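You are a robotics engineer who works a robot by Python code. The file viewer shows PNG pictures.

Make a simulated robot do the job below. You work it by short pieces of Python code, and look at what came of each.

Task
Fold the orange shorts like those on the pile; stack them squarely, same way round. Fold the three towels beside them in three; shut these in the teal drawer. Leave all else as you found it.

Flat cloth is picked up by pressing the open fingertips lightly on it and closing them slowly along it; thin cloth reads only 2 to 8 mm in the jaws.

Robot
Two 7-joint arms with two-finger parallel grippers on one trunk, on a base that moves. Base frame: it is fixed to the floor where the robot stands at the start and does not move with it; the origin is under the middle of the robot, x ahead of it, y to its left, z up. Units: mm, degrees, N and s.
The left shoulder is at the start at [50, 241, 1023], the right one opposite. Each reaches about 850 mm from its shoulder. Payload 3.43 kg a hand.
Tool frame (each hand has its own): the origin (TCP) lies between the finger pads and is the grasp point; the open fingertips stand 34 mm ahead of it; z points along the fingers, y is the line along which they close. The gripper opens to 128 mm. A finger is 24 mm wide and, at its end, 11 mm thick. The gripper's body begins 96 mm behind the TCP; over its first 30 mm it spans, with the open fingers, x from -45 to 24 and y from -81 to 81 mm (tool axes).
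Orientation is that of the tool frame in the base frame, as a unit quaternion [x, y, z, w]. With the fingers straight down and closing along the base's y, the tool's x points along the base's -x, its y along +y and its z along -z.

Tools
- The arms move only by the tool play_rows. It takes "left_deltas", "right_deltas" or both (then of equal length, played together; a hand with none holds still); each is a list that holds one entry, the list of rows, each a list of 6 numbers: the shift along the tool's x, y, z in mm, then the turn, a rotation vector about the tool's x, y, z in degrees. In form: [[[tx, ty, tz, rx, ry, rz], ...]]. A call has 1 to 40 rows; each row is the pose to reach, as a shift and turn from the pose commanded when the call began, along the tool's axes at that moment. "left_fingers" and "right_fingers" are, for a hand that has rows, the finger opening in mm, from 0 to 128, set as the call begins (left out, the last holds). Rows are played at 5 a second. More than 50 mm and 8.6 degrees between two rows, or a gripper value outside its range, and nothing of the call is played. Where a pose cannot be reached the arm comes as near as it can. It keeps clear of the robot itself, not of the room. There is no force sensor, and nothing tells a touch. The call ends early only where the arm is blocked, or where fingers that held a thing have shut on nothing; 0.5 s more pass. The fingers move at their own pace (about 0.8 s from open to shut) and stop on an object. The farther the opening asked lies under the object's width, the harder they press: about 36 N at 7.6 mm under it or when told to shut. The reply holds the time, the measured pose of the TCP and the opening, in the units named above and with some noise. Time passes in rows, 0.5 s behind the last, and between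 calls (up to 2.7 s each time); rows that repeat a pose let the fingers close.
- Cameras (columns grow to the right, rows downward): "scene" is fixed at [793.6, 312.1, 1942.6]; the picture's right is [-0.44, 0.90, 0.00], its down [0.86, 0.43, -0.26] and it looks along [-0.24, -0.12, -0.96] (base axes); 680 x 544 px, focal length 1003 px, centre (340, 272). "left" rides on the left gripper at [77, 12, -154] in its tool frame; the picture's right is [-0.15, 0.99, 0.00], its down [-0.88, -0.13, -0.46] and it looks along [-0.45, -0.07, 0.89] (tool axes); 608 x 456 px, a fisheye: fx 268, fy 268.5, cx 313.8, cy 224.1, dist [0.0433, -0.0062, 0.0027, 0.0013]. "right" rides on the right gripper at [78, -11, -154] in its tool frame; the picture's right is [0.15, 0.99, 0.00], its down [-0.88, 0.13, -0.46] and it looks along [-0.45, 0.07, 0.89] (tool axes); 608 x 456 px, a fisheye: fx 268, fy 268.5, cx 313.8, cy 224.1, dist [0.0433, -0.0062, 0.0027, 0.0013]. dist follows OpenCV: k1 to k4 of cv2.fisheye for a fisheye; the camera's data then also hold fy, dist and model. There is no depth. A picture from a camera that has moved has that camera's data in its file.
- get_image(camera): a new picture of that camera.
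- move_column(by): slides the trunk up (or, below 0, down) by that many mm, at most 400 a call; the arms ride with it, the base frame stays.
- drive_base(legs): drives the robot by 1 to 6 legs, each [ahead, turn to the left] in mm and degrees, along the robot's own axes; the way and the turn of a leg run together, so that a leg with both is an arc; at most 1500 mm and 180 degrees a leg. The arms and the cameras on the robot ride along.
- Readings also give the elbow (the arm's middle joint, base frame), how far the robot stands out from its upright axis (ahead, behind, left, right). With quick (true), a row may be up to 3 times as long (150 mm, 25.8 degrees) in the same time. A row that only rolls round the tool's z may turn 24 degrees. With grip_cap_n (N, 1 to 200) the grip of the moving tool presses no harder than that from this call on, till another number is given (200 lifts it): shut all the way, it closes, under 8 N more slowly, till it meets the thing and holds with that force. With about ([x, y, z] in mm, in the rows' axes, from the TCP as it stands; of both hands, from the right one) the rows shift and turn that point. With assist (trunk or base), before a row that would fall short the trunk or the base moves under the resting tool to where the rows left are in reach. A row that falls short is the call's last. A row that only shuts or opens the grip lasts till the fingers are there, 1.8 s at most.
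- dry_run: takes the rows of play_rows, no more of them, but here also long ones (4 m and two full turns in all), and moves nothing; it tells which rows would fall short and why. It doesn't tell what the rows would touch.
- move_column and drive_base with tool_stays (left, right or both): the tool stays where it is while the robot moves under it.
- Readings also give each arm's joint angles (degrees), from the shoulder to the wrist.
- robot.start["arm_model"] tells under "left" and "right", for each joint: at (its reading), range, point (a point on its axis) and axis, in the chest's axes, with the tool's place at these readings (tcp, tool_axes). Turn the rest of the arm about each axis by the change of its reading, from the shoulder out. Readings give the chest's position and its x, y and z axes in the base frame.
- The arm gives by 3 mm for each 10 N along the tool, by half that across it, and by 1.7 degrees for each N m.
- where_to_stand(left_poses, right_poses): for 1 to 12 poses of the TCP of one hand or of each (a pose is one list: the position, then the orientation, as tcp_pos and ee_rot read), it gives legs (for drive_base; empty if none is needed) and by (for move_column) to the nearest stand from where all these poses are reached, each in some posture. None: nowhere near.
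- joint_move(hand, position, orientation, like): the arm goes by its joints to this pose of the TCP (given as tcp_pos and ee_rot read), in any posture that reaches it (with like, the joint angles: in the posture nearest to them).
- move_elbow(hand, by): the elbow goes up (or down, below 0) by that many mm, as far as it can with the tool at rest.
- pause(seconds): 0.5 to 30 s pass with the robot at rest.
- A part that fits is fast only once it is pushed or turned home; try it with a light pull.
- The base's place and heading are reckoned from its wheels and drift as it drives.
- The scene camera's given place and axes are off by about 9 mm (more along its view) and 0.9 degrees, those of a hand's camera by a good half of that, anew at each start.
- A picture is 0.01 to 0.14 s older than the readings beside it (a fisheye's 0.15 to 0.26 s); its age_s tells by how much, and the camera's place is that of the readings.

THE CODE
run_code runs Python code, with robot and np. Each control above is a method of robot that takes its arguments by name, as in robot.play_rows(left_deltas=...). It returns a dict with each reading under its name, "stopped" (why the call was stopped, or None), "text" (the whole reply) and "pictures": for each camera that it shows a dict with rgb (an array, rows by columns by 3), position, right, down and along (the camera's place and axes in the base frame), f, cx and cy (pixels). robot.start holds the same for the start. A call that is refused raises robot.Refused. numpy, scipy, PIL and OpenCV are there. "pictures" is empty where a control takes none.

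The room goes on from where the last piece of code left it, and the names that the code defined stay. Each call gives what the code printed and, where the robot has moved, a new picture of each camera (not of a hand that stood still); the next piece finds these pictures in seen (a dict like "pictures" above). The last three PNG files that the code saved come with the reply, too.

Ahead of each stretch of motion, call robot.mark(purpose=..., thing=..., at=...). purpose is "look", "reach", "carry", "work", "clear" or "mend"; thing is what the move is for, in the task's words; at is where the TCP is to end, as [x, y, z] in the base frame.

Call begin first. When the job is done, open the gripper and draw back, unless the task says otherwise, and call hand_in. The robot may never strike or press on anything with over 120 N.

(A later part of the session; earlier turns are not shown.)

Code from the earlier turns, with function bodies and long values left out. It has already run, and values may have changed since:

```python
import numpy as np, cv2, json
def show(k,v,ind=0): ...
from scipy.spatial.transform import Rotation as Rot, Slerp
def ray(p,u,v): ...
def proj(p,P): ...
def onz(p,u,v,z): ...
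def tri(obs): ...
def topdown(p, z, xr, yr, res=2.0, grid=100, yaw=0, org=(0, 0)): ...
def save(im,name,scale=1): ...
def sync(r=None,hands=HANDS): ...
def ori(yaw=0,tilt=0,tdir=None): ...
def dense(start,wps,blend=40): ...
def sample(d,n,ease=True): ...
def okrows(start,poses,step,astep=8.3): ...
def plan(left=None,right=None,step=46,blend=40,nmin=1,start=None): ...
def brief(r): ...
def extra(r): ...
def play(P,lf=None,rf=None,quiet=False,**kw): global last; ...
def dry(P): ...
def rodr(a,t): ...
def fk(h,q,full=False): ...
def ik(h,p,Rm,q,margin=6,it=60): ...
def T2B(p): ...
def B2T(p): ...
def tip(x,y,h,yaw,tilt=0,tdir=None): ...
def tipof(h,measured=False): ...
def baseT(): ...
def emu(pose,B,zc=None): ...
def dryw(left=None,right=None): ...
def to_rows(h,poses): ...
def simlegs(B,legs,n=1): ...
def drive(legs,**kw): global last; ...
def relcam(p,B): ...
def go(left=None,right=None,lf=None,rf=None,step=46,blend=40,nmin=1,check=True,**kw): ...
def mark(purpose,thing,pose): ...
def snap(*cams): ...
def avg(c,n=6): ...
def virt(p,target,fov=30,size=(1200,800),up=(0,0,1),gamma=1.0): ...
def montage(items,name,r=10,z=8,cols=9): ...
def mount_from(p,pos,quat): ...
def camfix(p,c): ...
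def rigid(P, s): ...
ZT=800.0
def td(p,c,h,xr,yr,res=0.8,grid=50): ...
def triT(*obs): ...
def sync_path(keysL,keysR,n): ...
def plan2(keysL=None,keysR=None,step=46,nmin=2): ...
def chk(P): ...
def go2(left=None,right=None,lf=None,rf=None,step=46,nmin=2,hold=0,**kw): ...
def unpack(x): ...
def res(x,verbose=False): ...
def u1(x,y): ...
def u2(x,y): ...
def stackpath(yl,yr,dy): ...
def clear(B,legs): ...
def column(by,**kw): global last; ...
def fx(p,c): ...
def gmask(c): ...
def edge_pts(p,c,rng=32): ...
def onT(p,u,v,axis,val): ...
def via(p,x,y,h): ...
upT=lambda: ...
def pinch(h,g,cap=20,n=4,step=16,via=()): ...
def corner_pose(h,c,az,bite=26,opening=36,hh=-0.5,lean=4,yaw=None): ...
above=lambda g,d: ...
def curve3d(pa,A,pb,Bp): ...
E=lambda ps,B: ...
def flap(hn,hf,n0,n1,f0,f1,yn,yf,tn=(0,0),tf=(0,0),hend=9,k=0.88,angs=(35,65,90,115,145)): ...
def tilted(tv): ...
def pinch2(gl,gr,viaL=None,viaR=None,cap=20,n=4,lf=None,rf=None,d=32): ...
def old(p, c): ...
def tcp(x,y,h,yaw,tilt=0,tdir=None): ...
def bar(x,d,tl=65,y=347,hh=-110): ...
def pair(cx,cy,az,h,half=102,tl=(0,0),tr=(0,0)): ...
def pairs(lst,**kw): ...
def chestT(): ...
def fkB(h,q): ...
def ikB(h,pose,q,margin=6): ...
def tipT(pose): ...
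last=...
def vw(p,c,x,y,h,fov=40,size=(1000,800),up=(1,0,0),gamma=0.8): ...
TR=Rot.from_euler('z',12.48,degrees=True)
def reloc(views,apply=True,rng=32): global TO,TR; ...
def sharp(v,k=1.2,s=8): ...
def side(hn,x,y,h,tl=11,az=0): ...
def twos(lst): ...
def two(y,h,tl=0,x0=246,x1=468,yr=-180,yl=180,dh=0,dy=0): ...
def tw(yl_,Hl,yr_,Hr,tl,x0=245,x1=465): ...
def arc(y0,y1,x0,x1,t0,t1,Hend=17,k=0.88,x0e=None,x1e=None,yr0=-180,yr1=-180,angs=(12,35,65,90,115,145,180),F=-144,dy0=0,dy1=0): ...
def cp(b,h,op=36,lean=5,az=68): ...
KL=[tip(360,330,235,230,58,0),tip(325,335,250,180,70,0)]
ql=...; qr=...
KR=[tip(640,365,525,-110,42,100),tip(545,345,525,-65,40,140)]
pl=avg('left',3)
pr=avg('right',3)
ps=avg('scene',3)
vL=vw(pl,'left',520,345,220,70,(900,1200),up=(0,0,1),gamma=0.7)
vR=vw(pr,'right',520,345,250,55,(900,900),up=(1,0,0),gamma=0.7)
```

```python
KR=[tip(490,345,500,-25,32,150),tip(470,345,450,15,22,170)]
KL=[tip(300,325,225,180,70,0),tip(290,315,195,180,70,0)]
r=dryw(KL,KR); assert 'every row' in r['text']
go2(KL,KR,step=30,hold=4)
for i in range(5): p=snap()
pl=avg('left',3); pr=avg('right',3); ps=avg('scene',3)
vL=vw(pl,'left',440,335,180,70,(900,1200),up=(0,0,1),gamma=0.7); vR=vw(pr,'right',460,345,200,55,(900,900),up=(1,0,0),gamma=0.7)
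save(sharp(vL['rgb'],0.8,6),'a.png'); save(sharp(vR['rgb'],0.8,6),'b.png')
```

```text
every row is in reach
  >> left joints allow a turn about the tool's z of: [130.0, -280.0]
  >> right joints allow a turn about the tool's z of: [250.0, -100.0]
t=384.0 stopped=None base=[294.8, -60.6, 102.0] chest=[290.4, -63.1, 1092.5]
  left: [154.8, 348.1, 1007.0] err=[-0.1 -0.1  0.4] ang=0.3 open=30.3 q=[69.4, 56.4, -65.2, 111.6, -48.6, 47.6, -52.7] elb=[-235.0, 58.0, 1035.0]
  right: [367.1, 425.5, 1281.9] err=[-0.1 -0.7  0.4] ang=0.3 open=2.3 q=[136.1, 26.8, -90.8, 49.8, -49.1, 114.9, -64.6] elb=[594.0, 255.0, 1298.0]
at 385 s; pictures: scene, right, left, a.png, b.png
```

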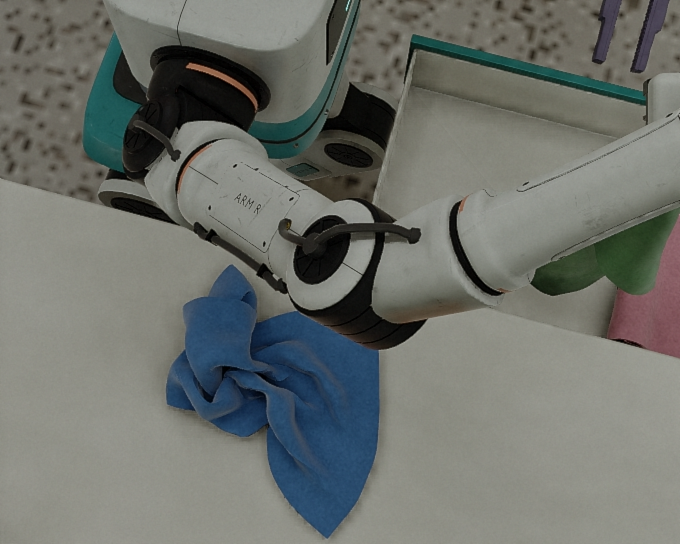

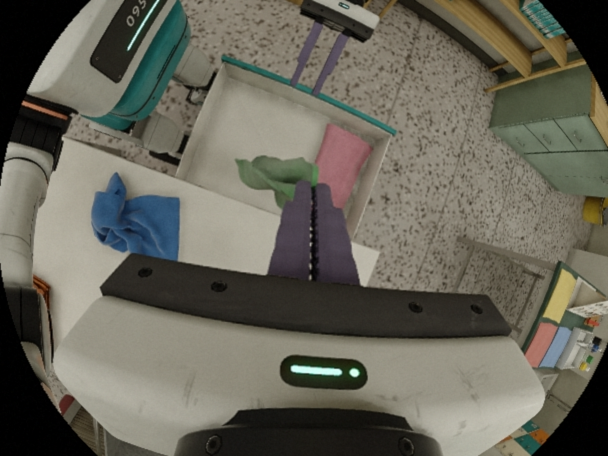

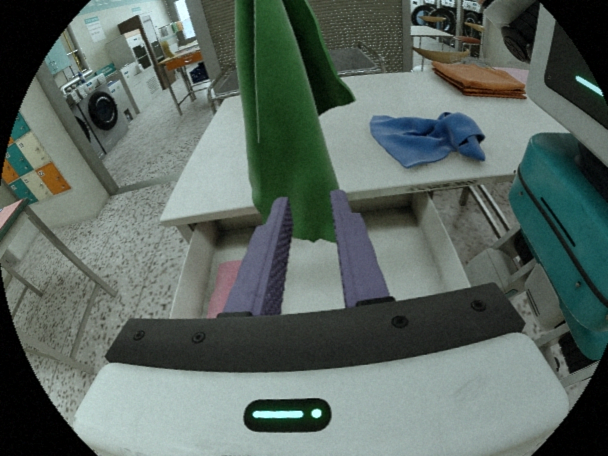

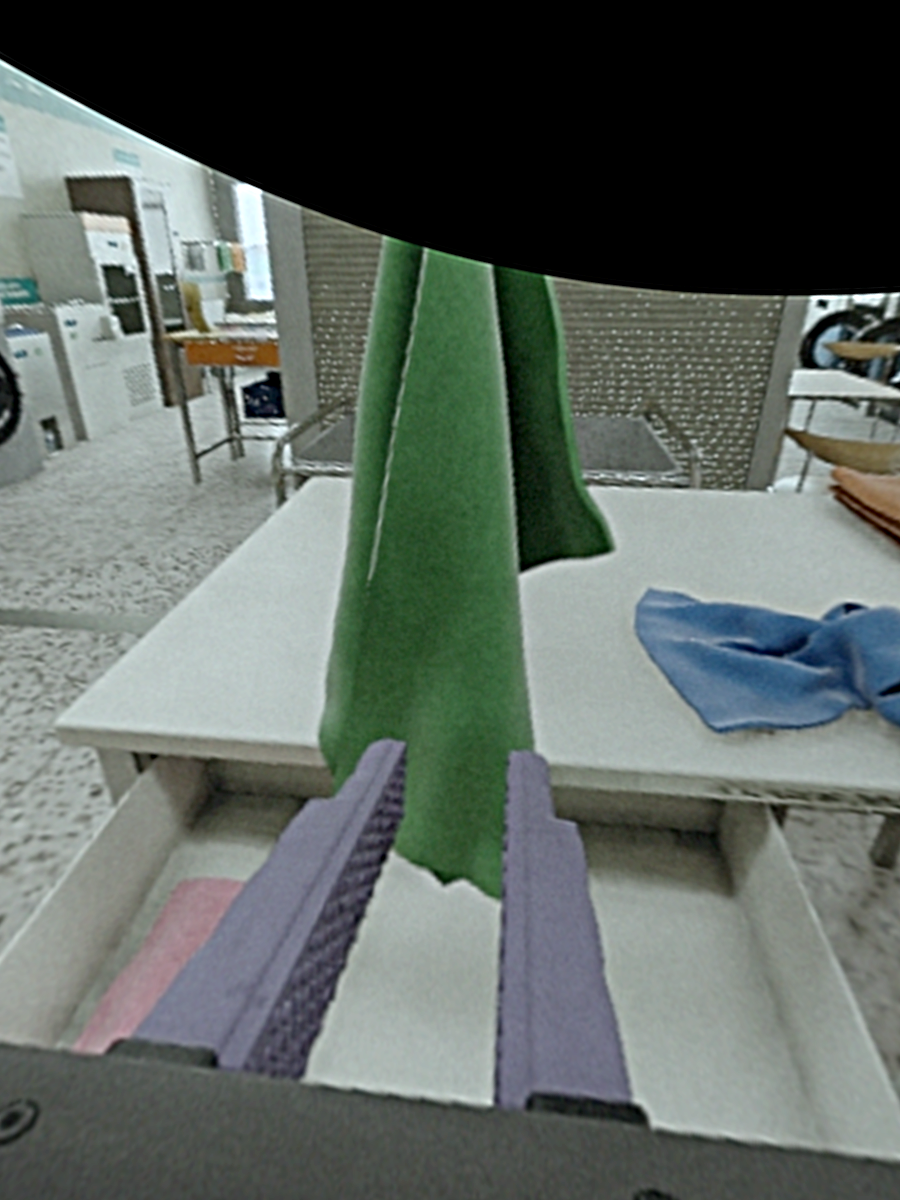

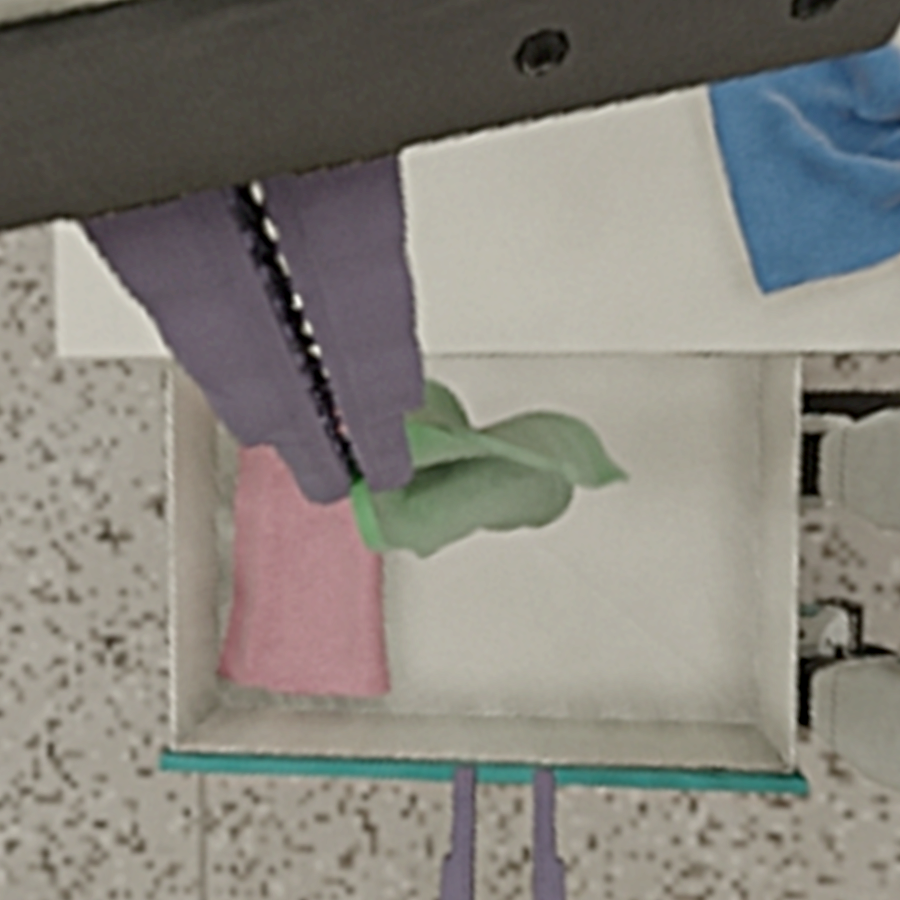

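```python
print(triT((vL,612,551),(vR,628,478)))
print(tipof('right'), tipof('left'))
for h in (180,200,220): print(h,onT(vR,628,478,2,h),onT(vR,570,465,2,h+60),onT(vR,555,412,2,h-20))
save(sharp(vw(pl,'left',470,270,200,30,(900,900),up=(0,0,1),gamma=0.6)['rgb'],0.8,8),'a.png')
save(sharp(vw(pr,'right',465,290,200,25,(900,700),up=(1,0,0),gamma=0.7)['rgb'],0.8,8),'b.png')
save(ps['rgb'][180:340,500:680],'c.png',5)
```

```text
(array([446.5, 253.5, 209.1]), [0.5, 0.5])
[470. 345. 450.] [290. 315. 195.]
180 [444.3 249.7 180. ] [454.8 283.8 240. ] [480.1 288.7 160. ]
200 [445.8 251.9 200. ] [456.1 284.7 260. ] [480.1 289.3 180. ]
220 [447.3 254.2 220. ] [457.3 285.6 280. ] [480.1 289.8 200. ]
at 385 s; pictures: a.png, b.png, c.png
```

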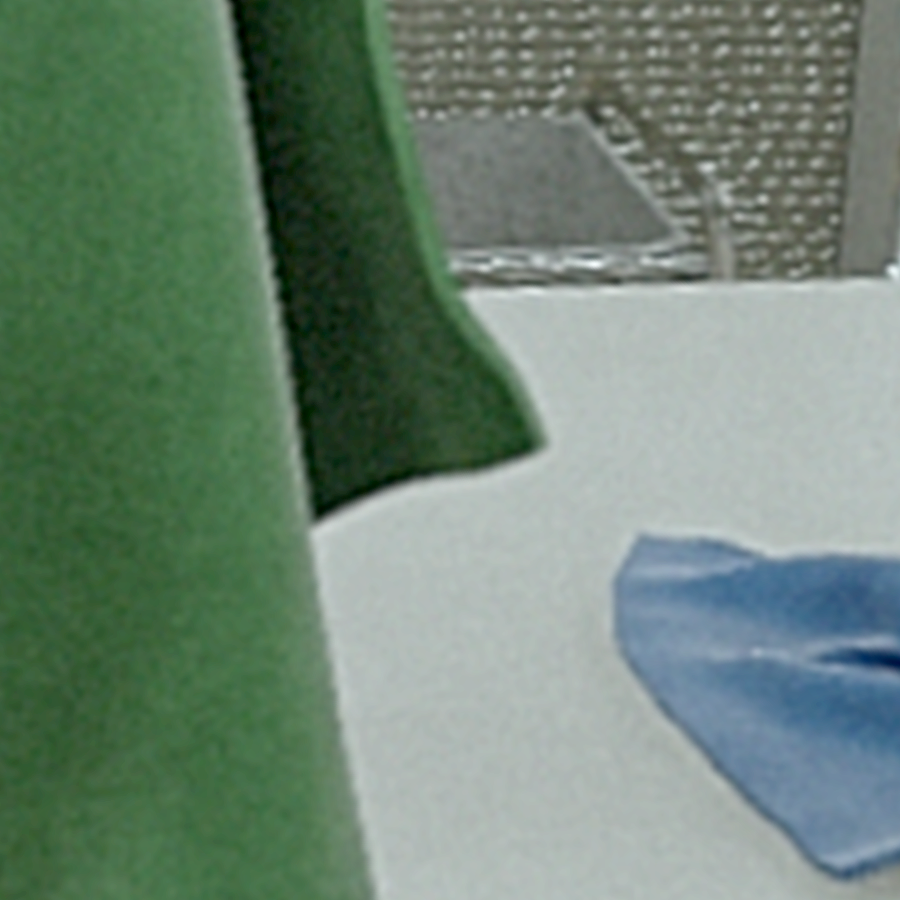

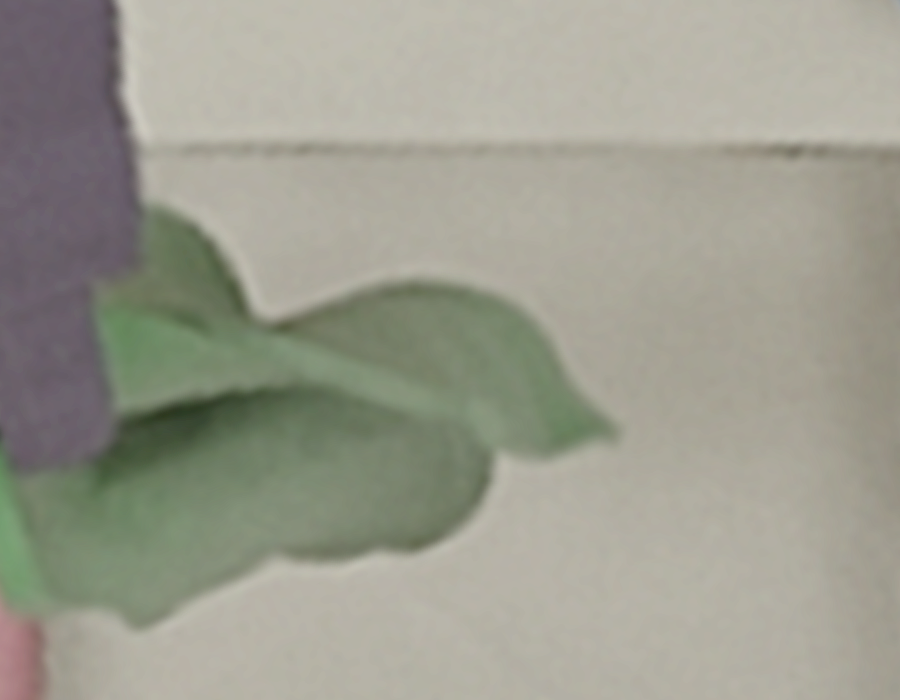

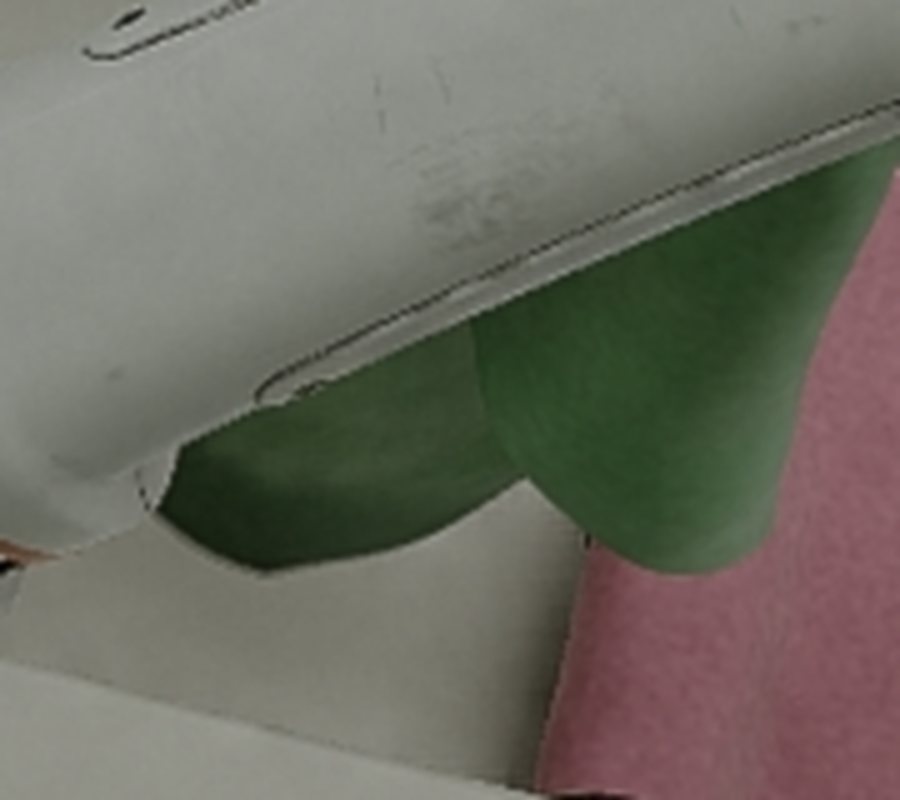

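```python
KR=[tip(472,350,450,-25,22,132)]
KL=[tip(315,292,225,188,68,8)]
P=plan2(KL,KR,30,nmin=9); assert chk(P)
play({h:P[h]+[P[h][-1]]*3 for h in P},lf=44,quiet=True)
for i in range(5): p=snap()
pl=avg('left',3); pr=avg('right',3); ps=avg('scene',3)
vL=vw(pl,'left',420,310,200,60,(900,1000),up=(0,0,1),gamma=0.6); vR=vw(pr,'right',430,330,200,40,(900,900),up=(1,0,0),gamma=0.7)
save(sharp(vL['rgb'],0.8,6),'a.png'); save(sharp(vR['rgb'],0.8,6),'b.png')
```

```text
>> left joints allow a turn about the tool's z of: [150.0, -280.0]
  >> right joints allow a turn about the tool's z of: [210.0, -150.0]
at 391 s; pictures: scene, right, left, a.png, b.png
```

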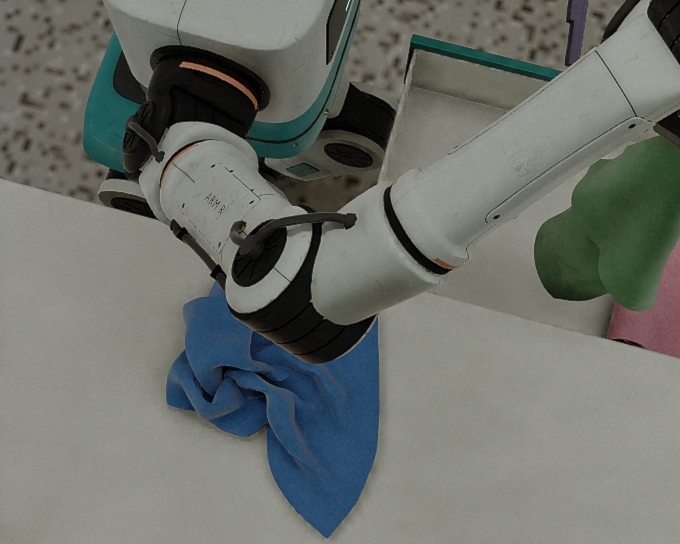

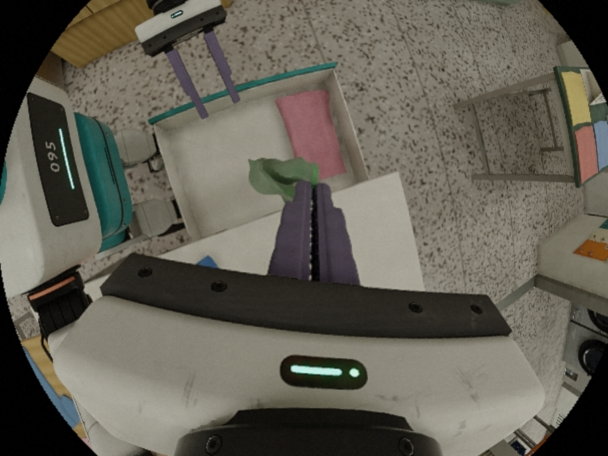

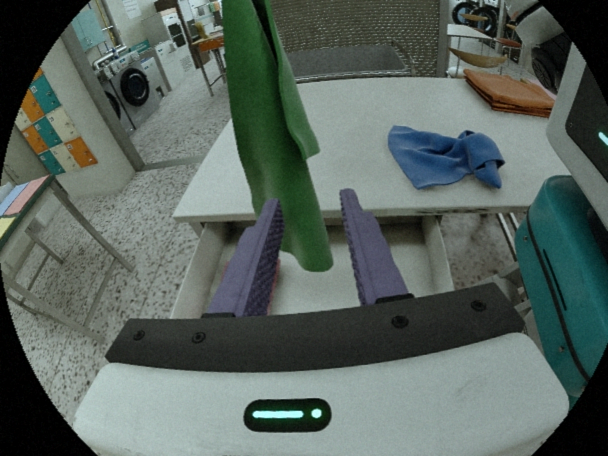

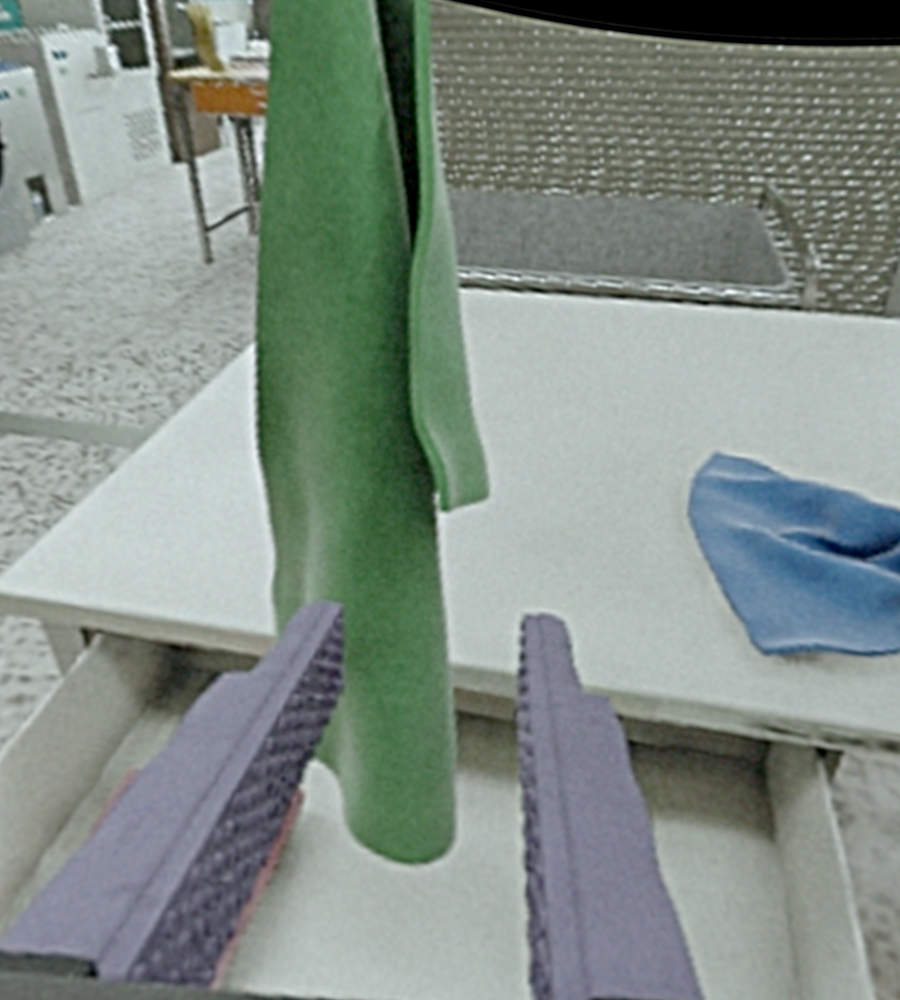

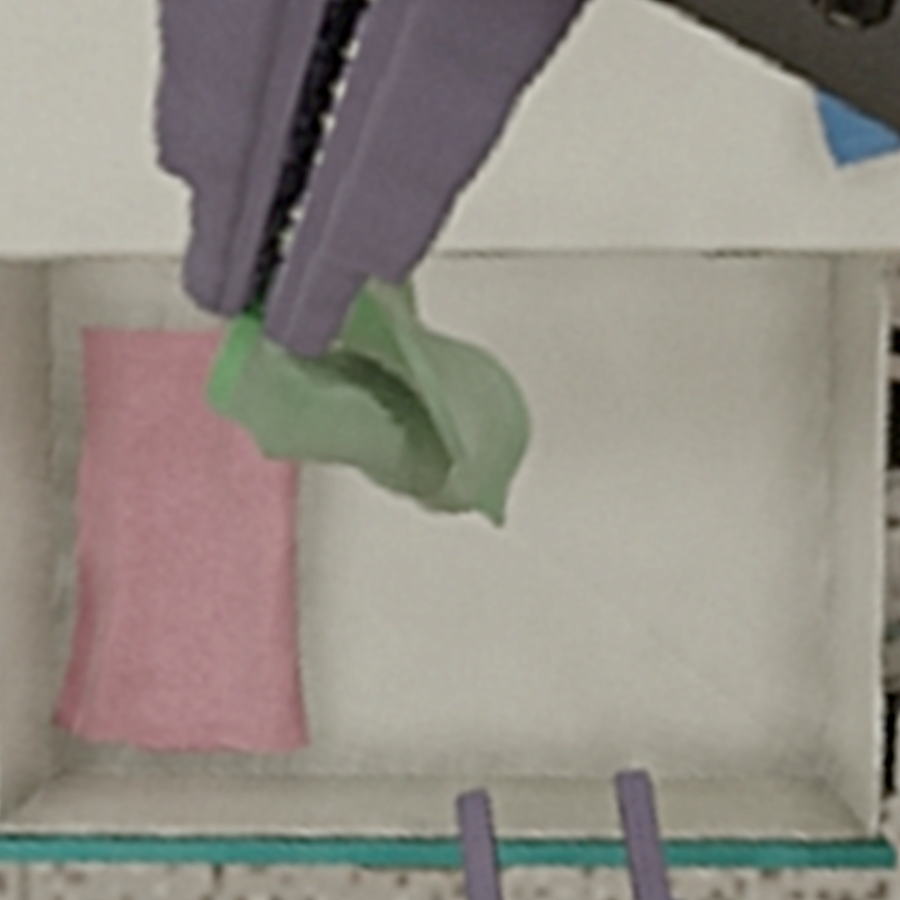

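```python
S3,_=triT((vL,447,511),(vR,500,527)); print(S3,_)
print('long edge bulge',triT((vL,488,497),(vR,528,430)))
# short edge: sample along the right view, find the best match on the left view's edge line
EL=np.array([(447,511),(440,480),(425,440),(415,400),(413,330),(417,260),(425,190),(423,100),(422,10)],float)
ER=np.array([(500,527),(485,512),(465,492),(455,460),(440,420),(420,370),(400,320)],float)
def dens(E_,n=40):
    t=np.linspace(0,len(E_)-1,n); return np.c_[np.interp(t,range(len(E_)),E_[:,0]),np.interp(t,range(len(E_)),E_[:,1])]
for a in EL[1:7]:
    best=min(((max(triT((vL,*a),(vR,*b))[1]),tuple(triT((vL,*a),(vR,*b))[0].round(0))) for b in dens(ER,60)))
    print(a,best)
for v in (500,440,380): print('main fold outline',[onT(vL,(437,425,412)[(500,440,380).index(v)],v,0,x).round(0) for x in (420,440)])
for h in (-40,50,200,260): print(h,[onT(vR,*q,2,h).round(0) for q in ((470,512),(420,500),(350,465),(445,470))])
```

```text
[402.7 309.5 206.6] [2.1, 2.1]
long edge bulge (array([437.4, 299.4, 191.6]), [1.6, 1.6])
[440. 480.] (0.7, (np.float64(404.0), np.float64(311.0), np.float64(219.0)))
[425. 440.] (0.1, (np.float64(410.0), np.float64(317.0), np.float64(231.0)))
[415. 400.] (0.0, (np.float64(417.0), np.float64(322.0), np.float64(243.0)))
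[413. 330.] (0.0, (np.float64(424.0), np.float64(324.0), np.float64(267.0)))
[417. 260.] (0.1, (np.float64(422.0), np.float64(321.0), np.float64(292.0)))
[425. 190.] (0.1, (np.float64(421.0), np.float64(318.0), np.float64(314.0)))
main fold outline [array([420., 315., 199.]), array([440., 320., 186.])]
main fold outline [array([420., 320., 225.]), array([440., 325., 214.])]
main fold outline [array([420., 324., 249.]), array([440., 329., 240.])]
-40 [array([382., 327., -40.]), array([388., 356., -40.]), array([408., 395., -40.]), array([405., 342., -40.])]
50 [array([391., 326.,  50.]), array([397., 350.,  50.]), array([414., 385.,  50.]), array([412., 338.,  50.])]
200 [array([407., 323., 200.]), array([411., 341., 200.]), array([424., 367., 200.]), array([423., 332., 200.])]
260 [array([413., 321., 260.]), array([417., 337., 260.]), array([428., 360., 260.]), array([427., 329., 260.])]
at 391 s; pictures: none, as the robot has not moved
```

```python
dl=np.array([0.885,-0.21,-0.415]); dl/=np.linalg.norm(dl)
ds=np.array([0.36,0.28,0.89]); ds-=dl*(ds@dl); ds/=np.linalg.norm(ds); nn=np.cross(ds,dl)
RG=TR*Rot.from_matrix(np.c_[ds,-nn,dl])
def air(al,up=19,side_=0,S=None):
    p=(S3 if S is None else S)+up*ds+al*dl+side_*nn
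    return (T2B(p+[0,0,ZT])-RG.apply([0,0,34]),RG)
r=dryw([air(-50,side_=-7),air(-14,side_=-7),air(19,side_=-7)]); assert 'every row' in r['text']
go2(left=[air(-55,side_=-7),air(-14,side_=-7)],lf=28,step=24,hold=1)
pl=avg('left',3); pr=avg('right',3)
vL=vw(pl,'left',405,310,215,40,(900,900),up=(0,0,1),gamma=0.6); vR=vw(pr,'right',410,320,210,25,(900,900),up=(1,0,0),gamma=0.7)
save(sharp(vL['rgb'],0.8,6),'a.png'); save(sharp(vR['rgb'],0.8,6),'b.png')
```

```text
every row is in reach
  >> left joints allow a turn about the tool's z of: [150.0, -260.0]
t=395.3 stopped=None base=[294.8, -60.6, 102.0] chest=[290.4, -63.2, 1092.9]
  left: [261.4, 375.9, 1044.9] err=[-0.3 -0.1 -0. ] ang=0.4 open=28.3 q=[83.6, 32.4, -72.4, 94.3, -47.5, 56.2, -30.0] elb=[-159.0, 170.0, 1068.0]
  right: [365.8, 422.7, 1282.5] err=[ 0.1 -0.8  1. ] ang=0.1 open=2.3 q=[144.1, 31.2, -98.1, 65.4, -52.5, 104.2, -22.8] elb=[623.0, 226.0, 1314.0]
at 396 s; pictures: scene, left, a.png, b.png
```

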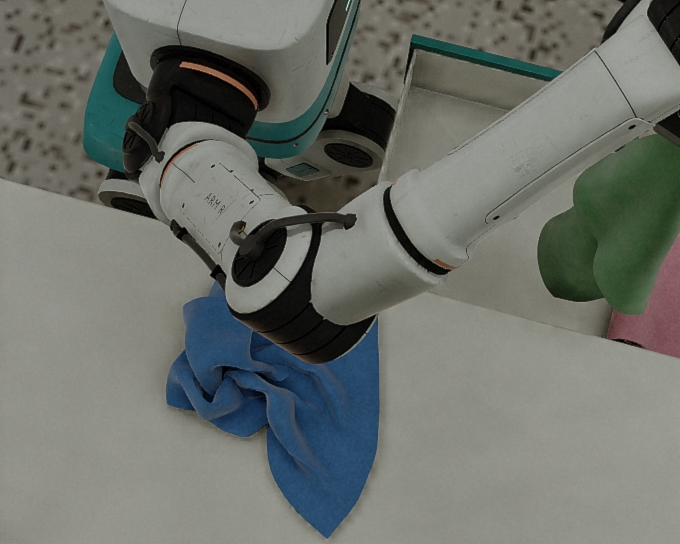

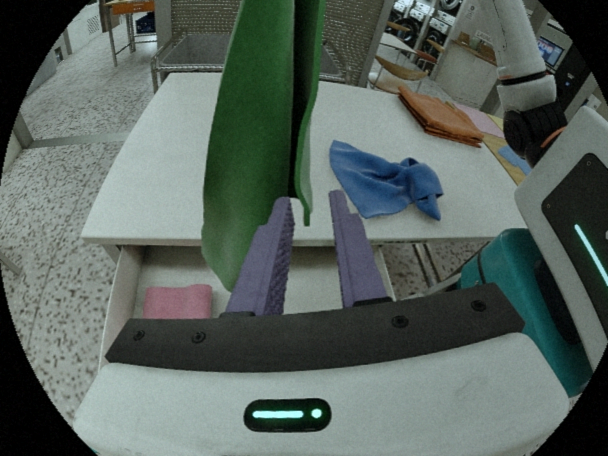

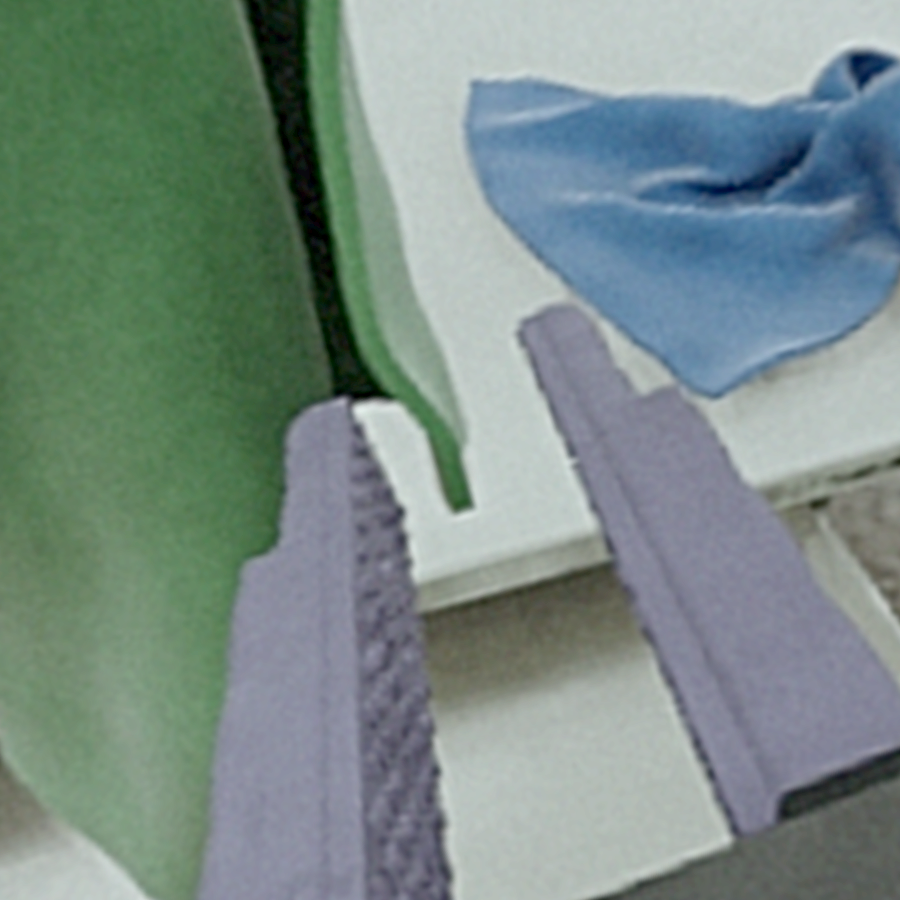

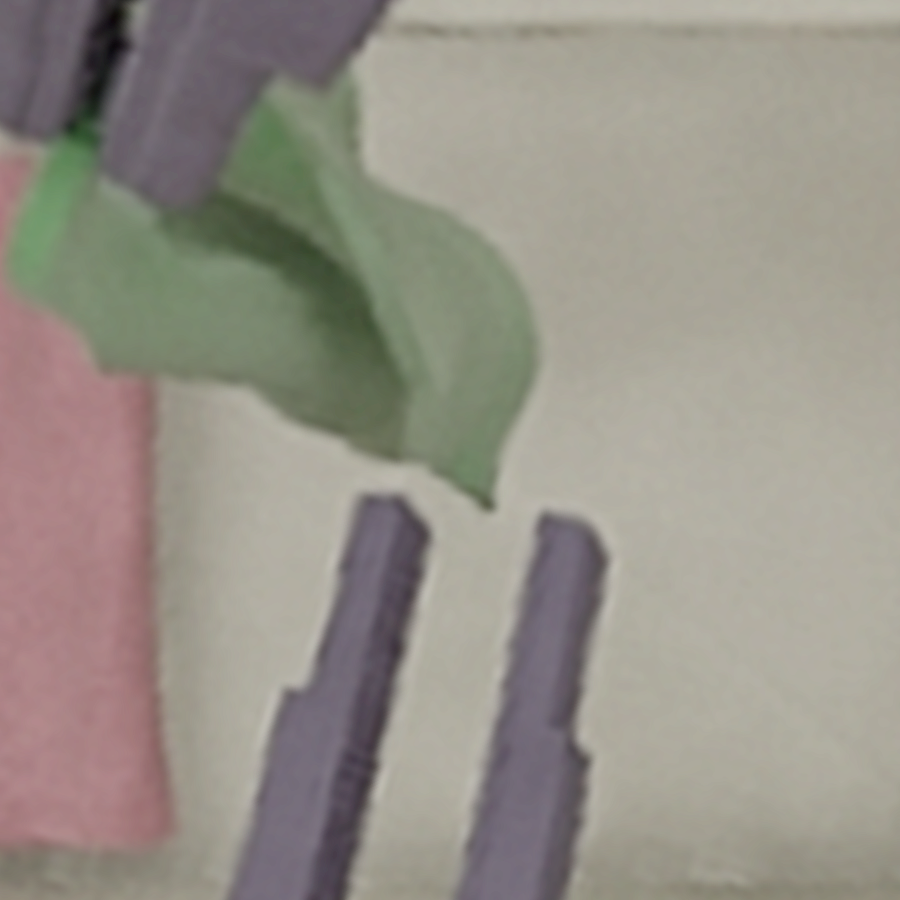

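```python
go2(left=[air(19,up=18,side_=-6)],step=12,quiet=True)
pl=avg('left',2); pr=avg('right',2)
save(sharp(vw(pl,'left',420,310,215,40,(800,800),up=(0,0,1),gamma=0.6)['rgb'],0.8,6),'a.png'); save(sharp(vw(pr,'right',415,320,210,25,(800,800),up=(1,0,0),gamma=0.7)['rgb'],0.8,6),'b.png')
```

```text
>> left joints allow a turn about the tool's z of: [150.0, -270.0]
at 398 s; pictures: scene, left, a.png, b.png
```

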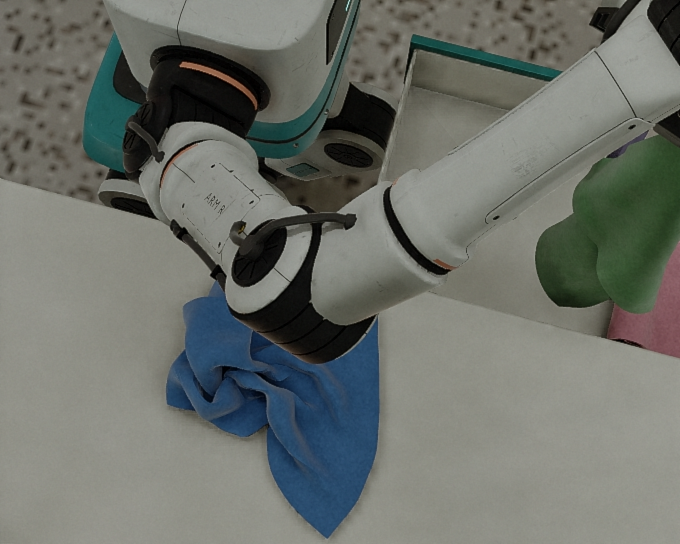

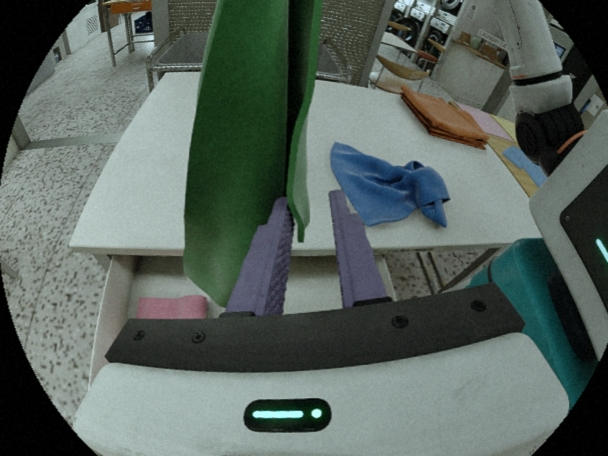

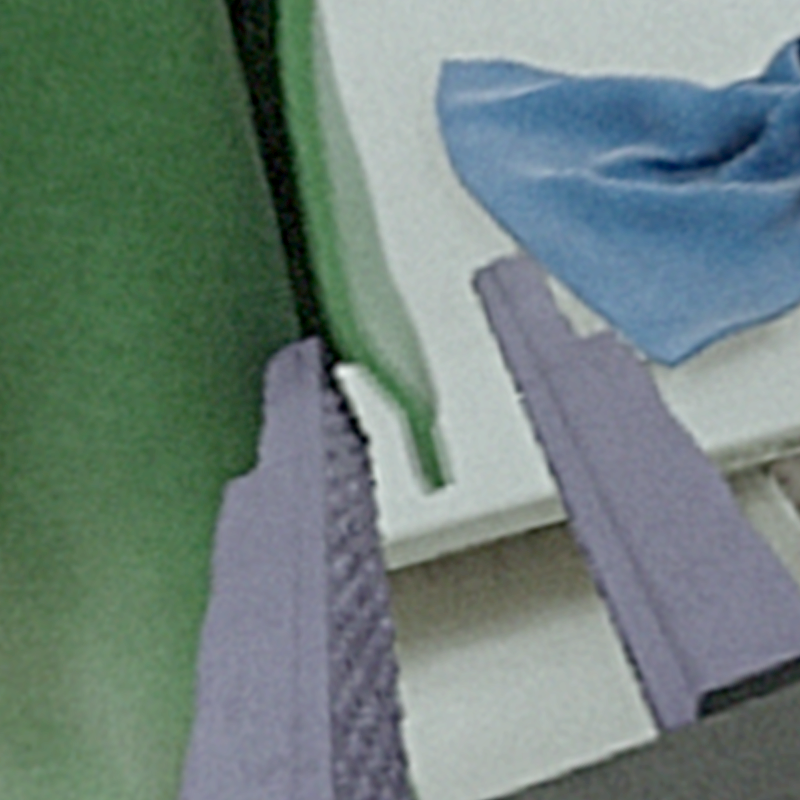

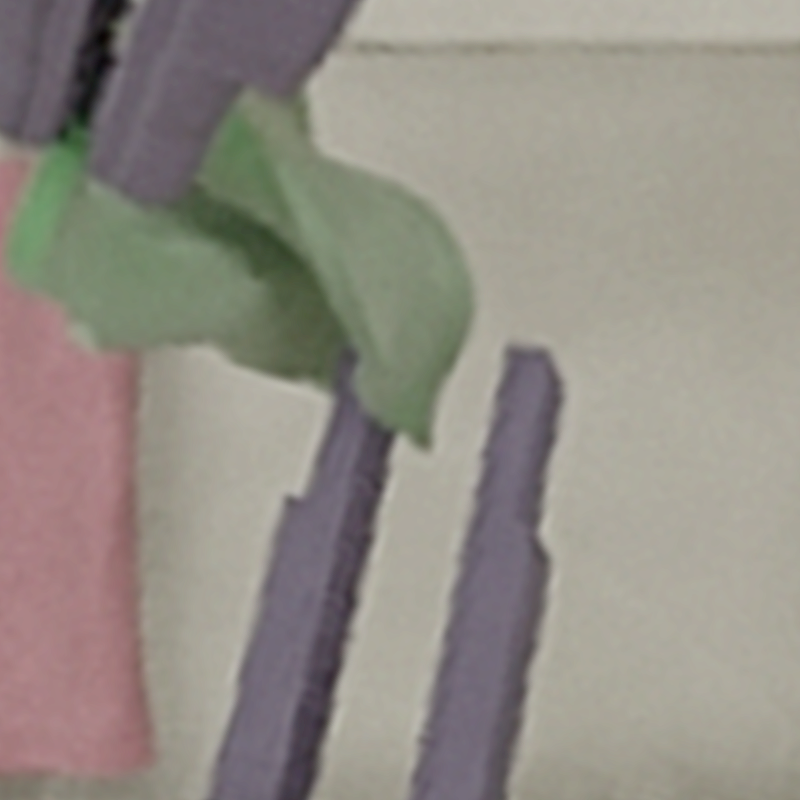

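```python
g=air(20,up=18,side_=-4)
play({'left':[g]*4},lf=0,grip_cap_n=60)
assert 1.5<last['left_opening']<4.5
mark('carry','green towel',two(218,335)[0])
KL=[tip(355,318,258,176,55,-8),tip(285,345,305,180,28,0),tip(242,372,345,180,0,0)]
KR=[tip(477,355,440,-70,18,125),tip(480,365,400,-125,10,120),tip(481,372,345,-178,0,120)]
r=dryw(KL,KR); assert 'every row' in r['text']
P=plan2(KL,KR,30,nmin=3); print(len(P['left']),[round(float(np.linalg.norm(tipT(a)-tipT(b)))) for a,b in zip(P['left'],P['right'])])
go2(KL,KR,step=30,hold=2)
pl=avg('left',3); pr=avg('right',3)
save(vw(pl,'left',330,372,110,80,(900,900),gamma=0.7)['rgb'],'a.png'); save(vw(pr,'right',460,372,110,70,(900,900),gamma=0.7)['rgb'],'b.png')
```

```text
>> left joints allow a turn about the tool's z of: [150.0, -270.0]
t=401.0 stopped=None base=[294.8, -60.6, 102.0] chest=[290.4, -63.1, 1092.9]
  left: [291.7, 378.2, 1030.0] err=[-0.1 -0.1  1. ] ang=0.4 open=2.9 q=[83.2, 28.3, -74.4, 93.6, -50.1, 53.0, -28.5] elb=[-141.0, 184.0, 1065.0]
  right: [365.9, 422.9, 1282.2] err=[ 0.2 -0.6  0.7] ang=0.1 open=2.3 q=[144.0, 31.3, -98.1, 65.5, -52.5, 104.2, -22.8] elb=[623.0, 226.0, 1314.0]
every row is in reach
21 [242, 238, 234, 230, 227, 224, 222, 220, 219, 218, 217, 217, 217, 219, 222, 224, 228, 231, 235, 238, 239]
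  >> left joints allow a turn about the tool's z of: [130.0, -230.0]
  >> right joints allow a turn about the tool's z of: [60.0, -300.0]
t=406.0 stopped=None base=[294.8, -60.6, 102.0] chest=[290.4, -63.1, 1092.0]
  left: [126.5, 399.0, 1179.7] err=[ 0.2 -1.   0.7] ang=0.4 open=2.9 q=[129.6, 6.4, -96.6, 50.0, -57.6, 112.9, -41.0] elb=[-20.0, 168.0, 1288.0]
  right: [358.1, 453.6, 1180.2] err=[-1.  -0.7  1.2] ang=0.4 open=2.3 q=[144.4, 15.5, -129.7, 58.7, -37.2, 103.3, 117.1] elb=[544.0, 232.0, 1331.0]
at 406 s; pictures: scene, right, left, a.png, b.png
```

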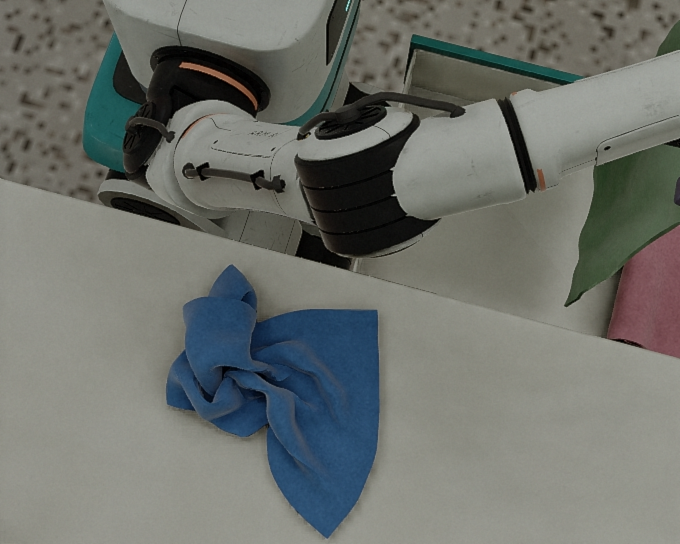

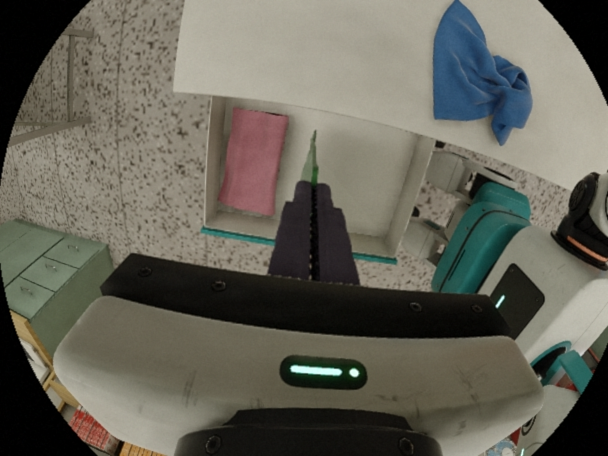

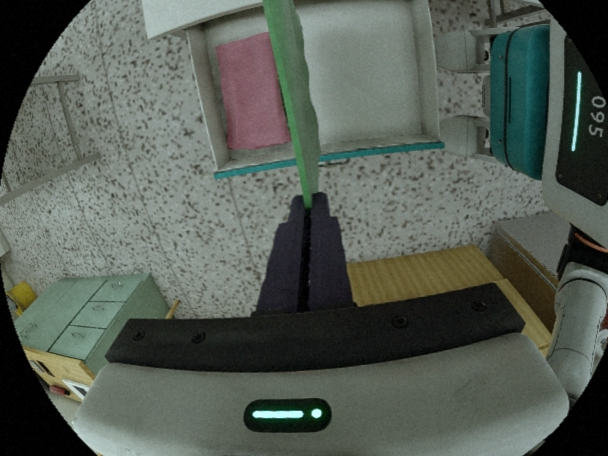

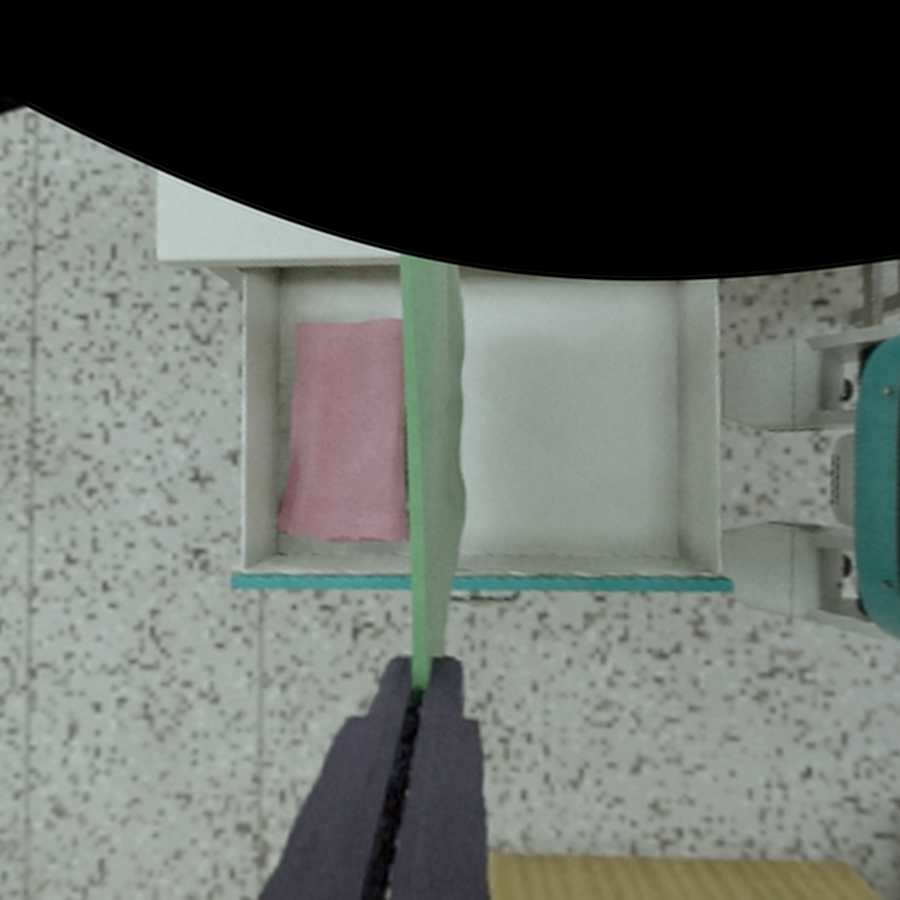

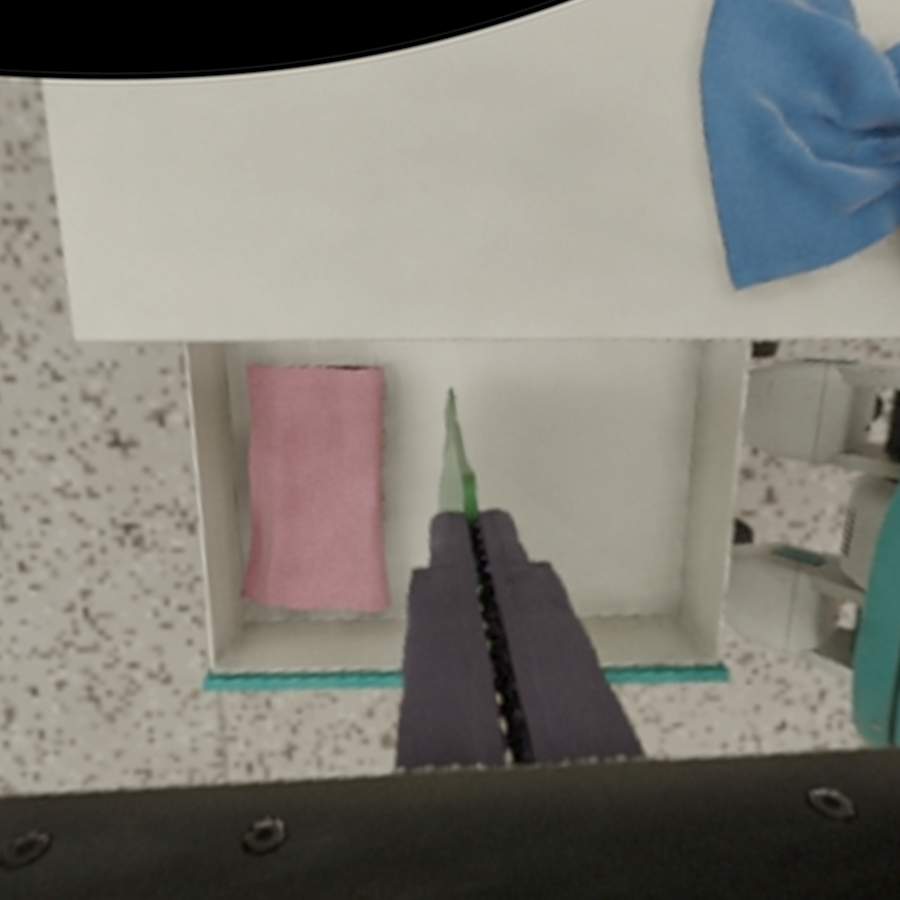

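```python
ps=avg('scene',3); vR=vw(pr,'right',460,372,110,70,(900,900))
print('far bottom corner',triT((fx(ps,'scene'),565.5,306),(vR,451,388)))
reloc([('left',pl),('right',pr)],rng=25); print(baseT())
r=drive([(-150,0)])
pl=avg('left',3); pr=avg('right',3); ps=avg('scene',3)
reloc([('left',pl),('right',pr)],rng=25); print(baseT(),tipof('left'),tipof('right'))
save(td(pl,'left',-52,(150,560),(50,660),0.6,50),'a.png'); save(td(pr,'right',-144,(150,560),(50,660),0.6,50),'b.png')
```

```text
far bottom corner (array([479.4, 364.4, -81.8]), [2.1, 2.1])
reloc [-20.69 -15.6   13.29] change [4.28 1.56 0.18] {'x0': (66, -0.0), 'x1': (0, 0.0), 'y0': (0, 0.0), 'y1': (16, -0.1)}
[ 296.7 -116.3   88.7]
t=408.7 stopped=None base=[320.3, -206.9, 101.9] chest=[321.1, -209.7, 1092.1]
  left: [157.9, 252.6, 1179.7] err=[0. 0. 0.] ang=0.0 open=2.9 q=[129.6, 6.4, -96.6, 50.0, -57.6, 112.8, -40.9] elb=[11.0, 22.0, 1288.0]
  right: [389.5, 307.2, 1179.9] err=[0. 0. 0.] ang=0.0 open=2.3 q=[144.4, 15.6, -129.8, 58.7, -37.1, 103.2, 117.4] elb=[575.0, 86.0, 1331.0]
baseT [ 287.9 -264.6   88.6]
reloc [-21.41 -17.31  13.3 ] change [-0.72 -1.71  0.01] {'x0': (83, 0.0), 'x1': (0, 0.0), 'y0': (4, -1.0), 'y1': (18, 0.2)}
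[ 288.9 -263.1   88.6] [236.6 221.6 345.7] [474.5 221.4 345.9]
at 409 s; pictures: scene, right, left, a.png, b.png
```

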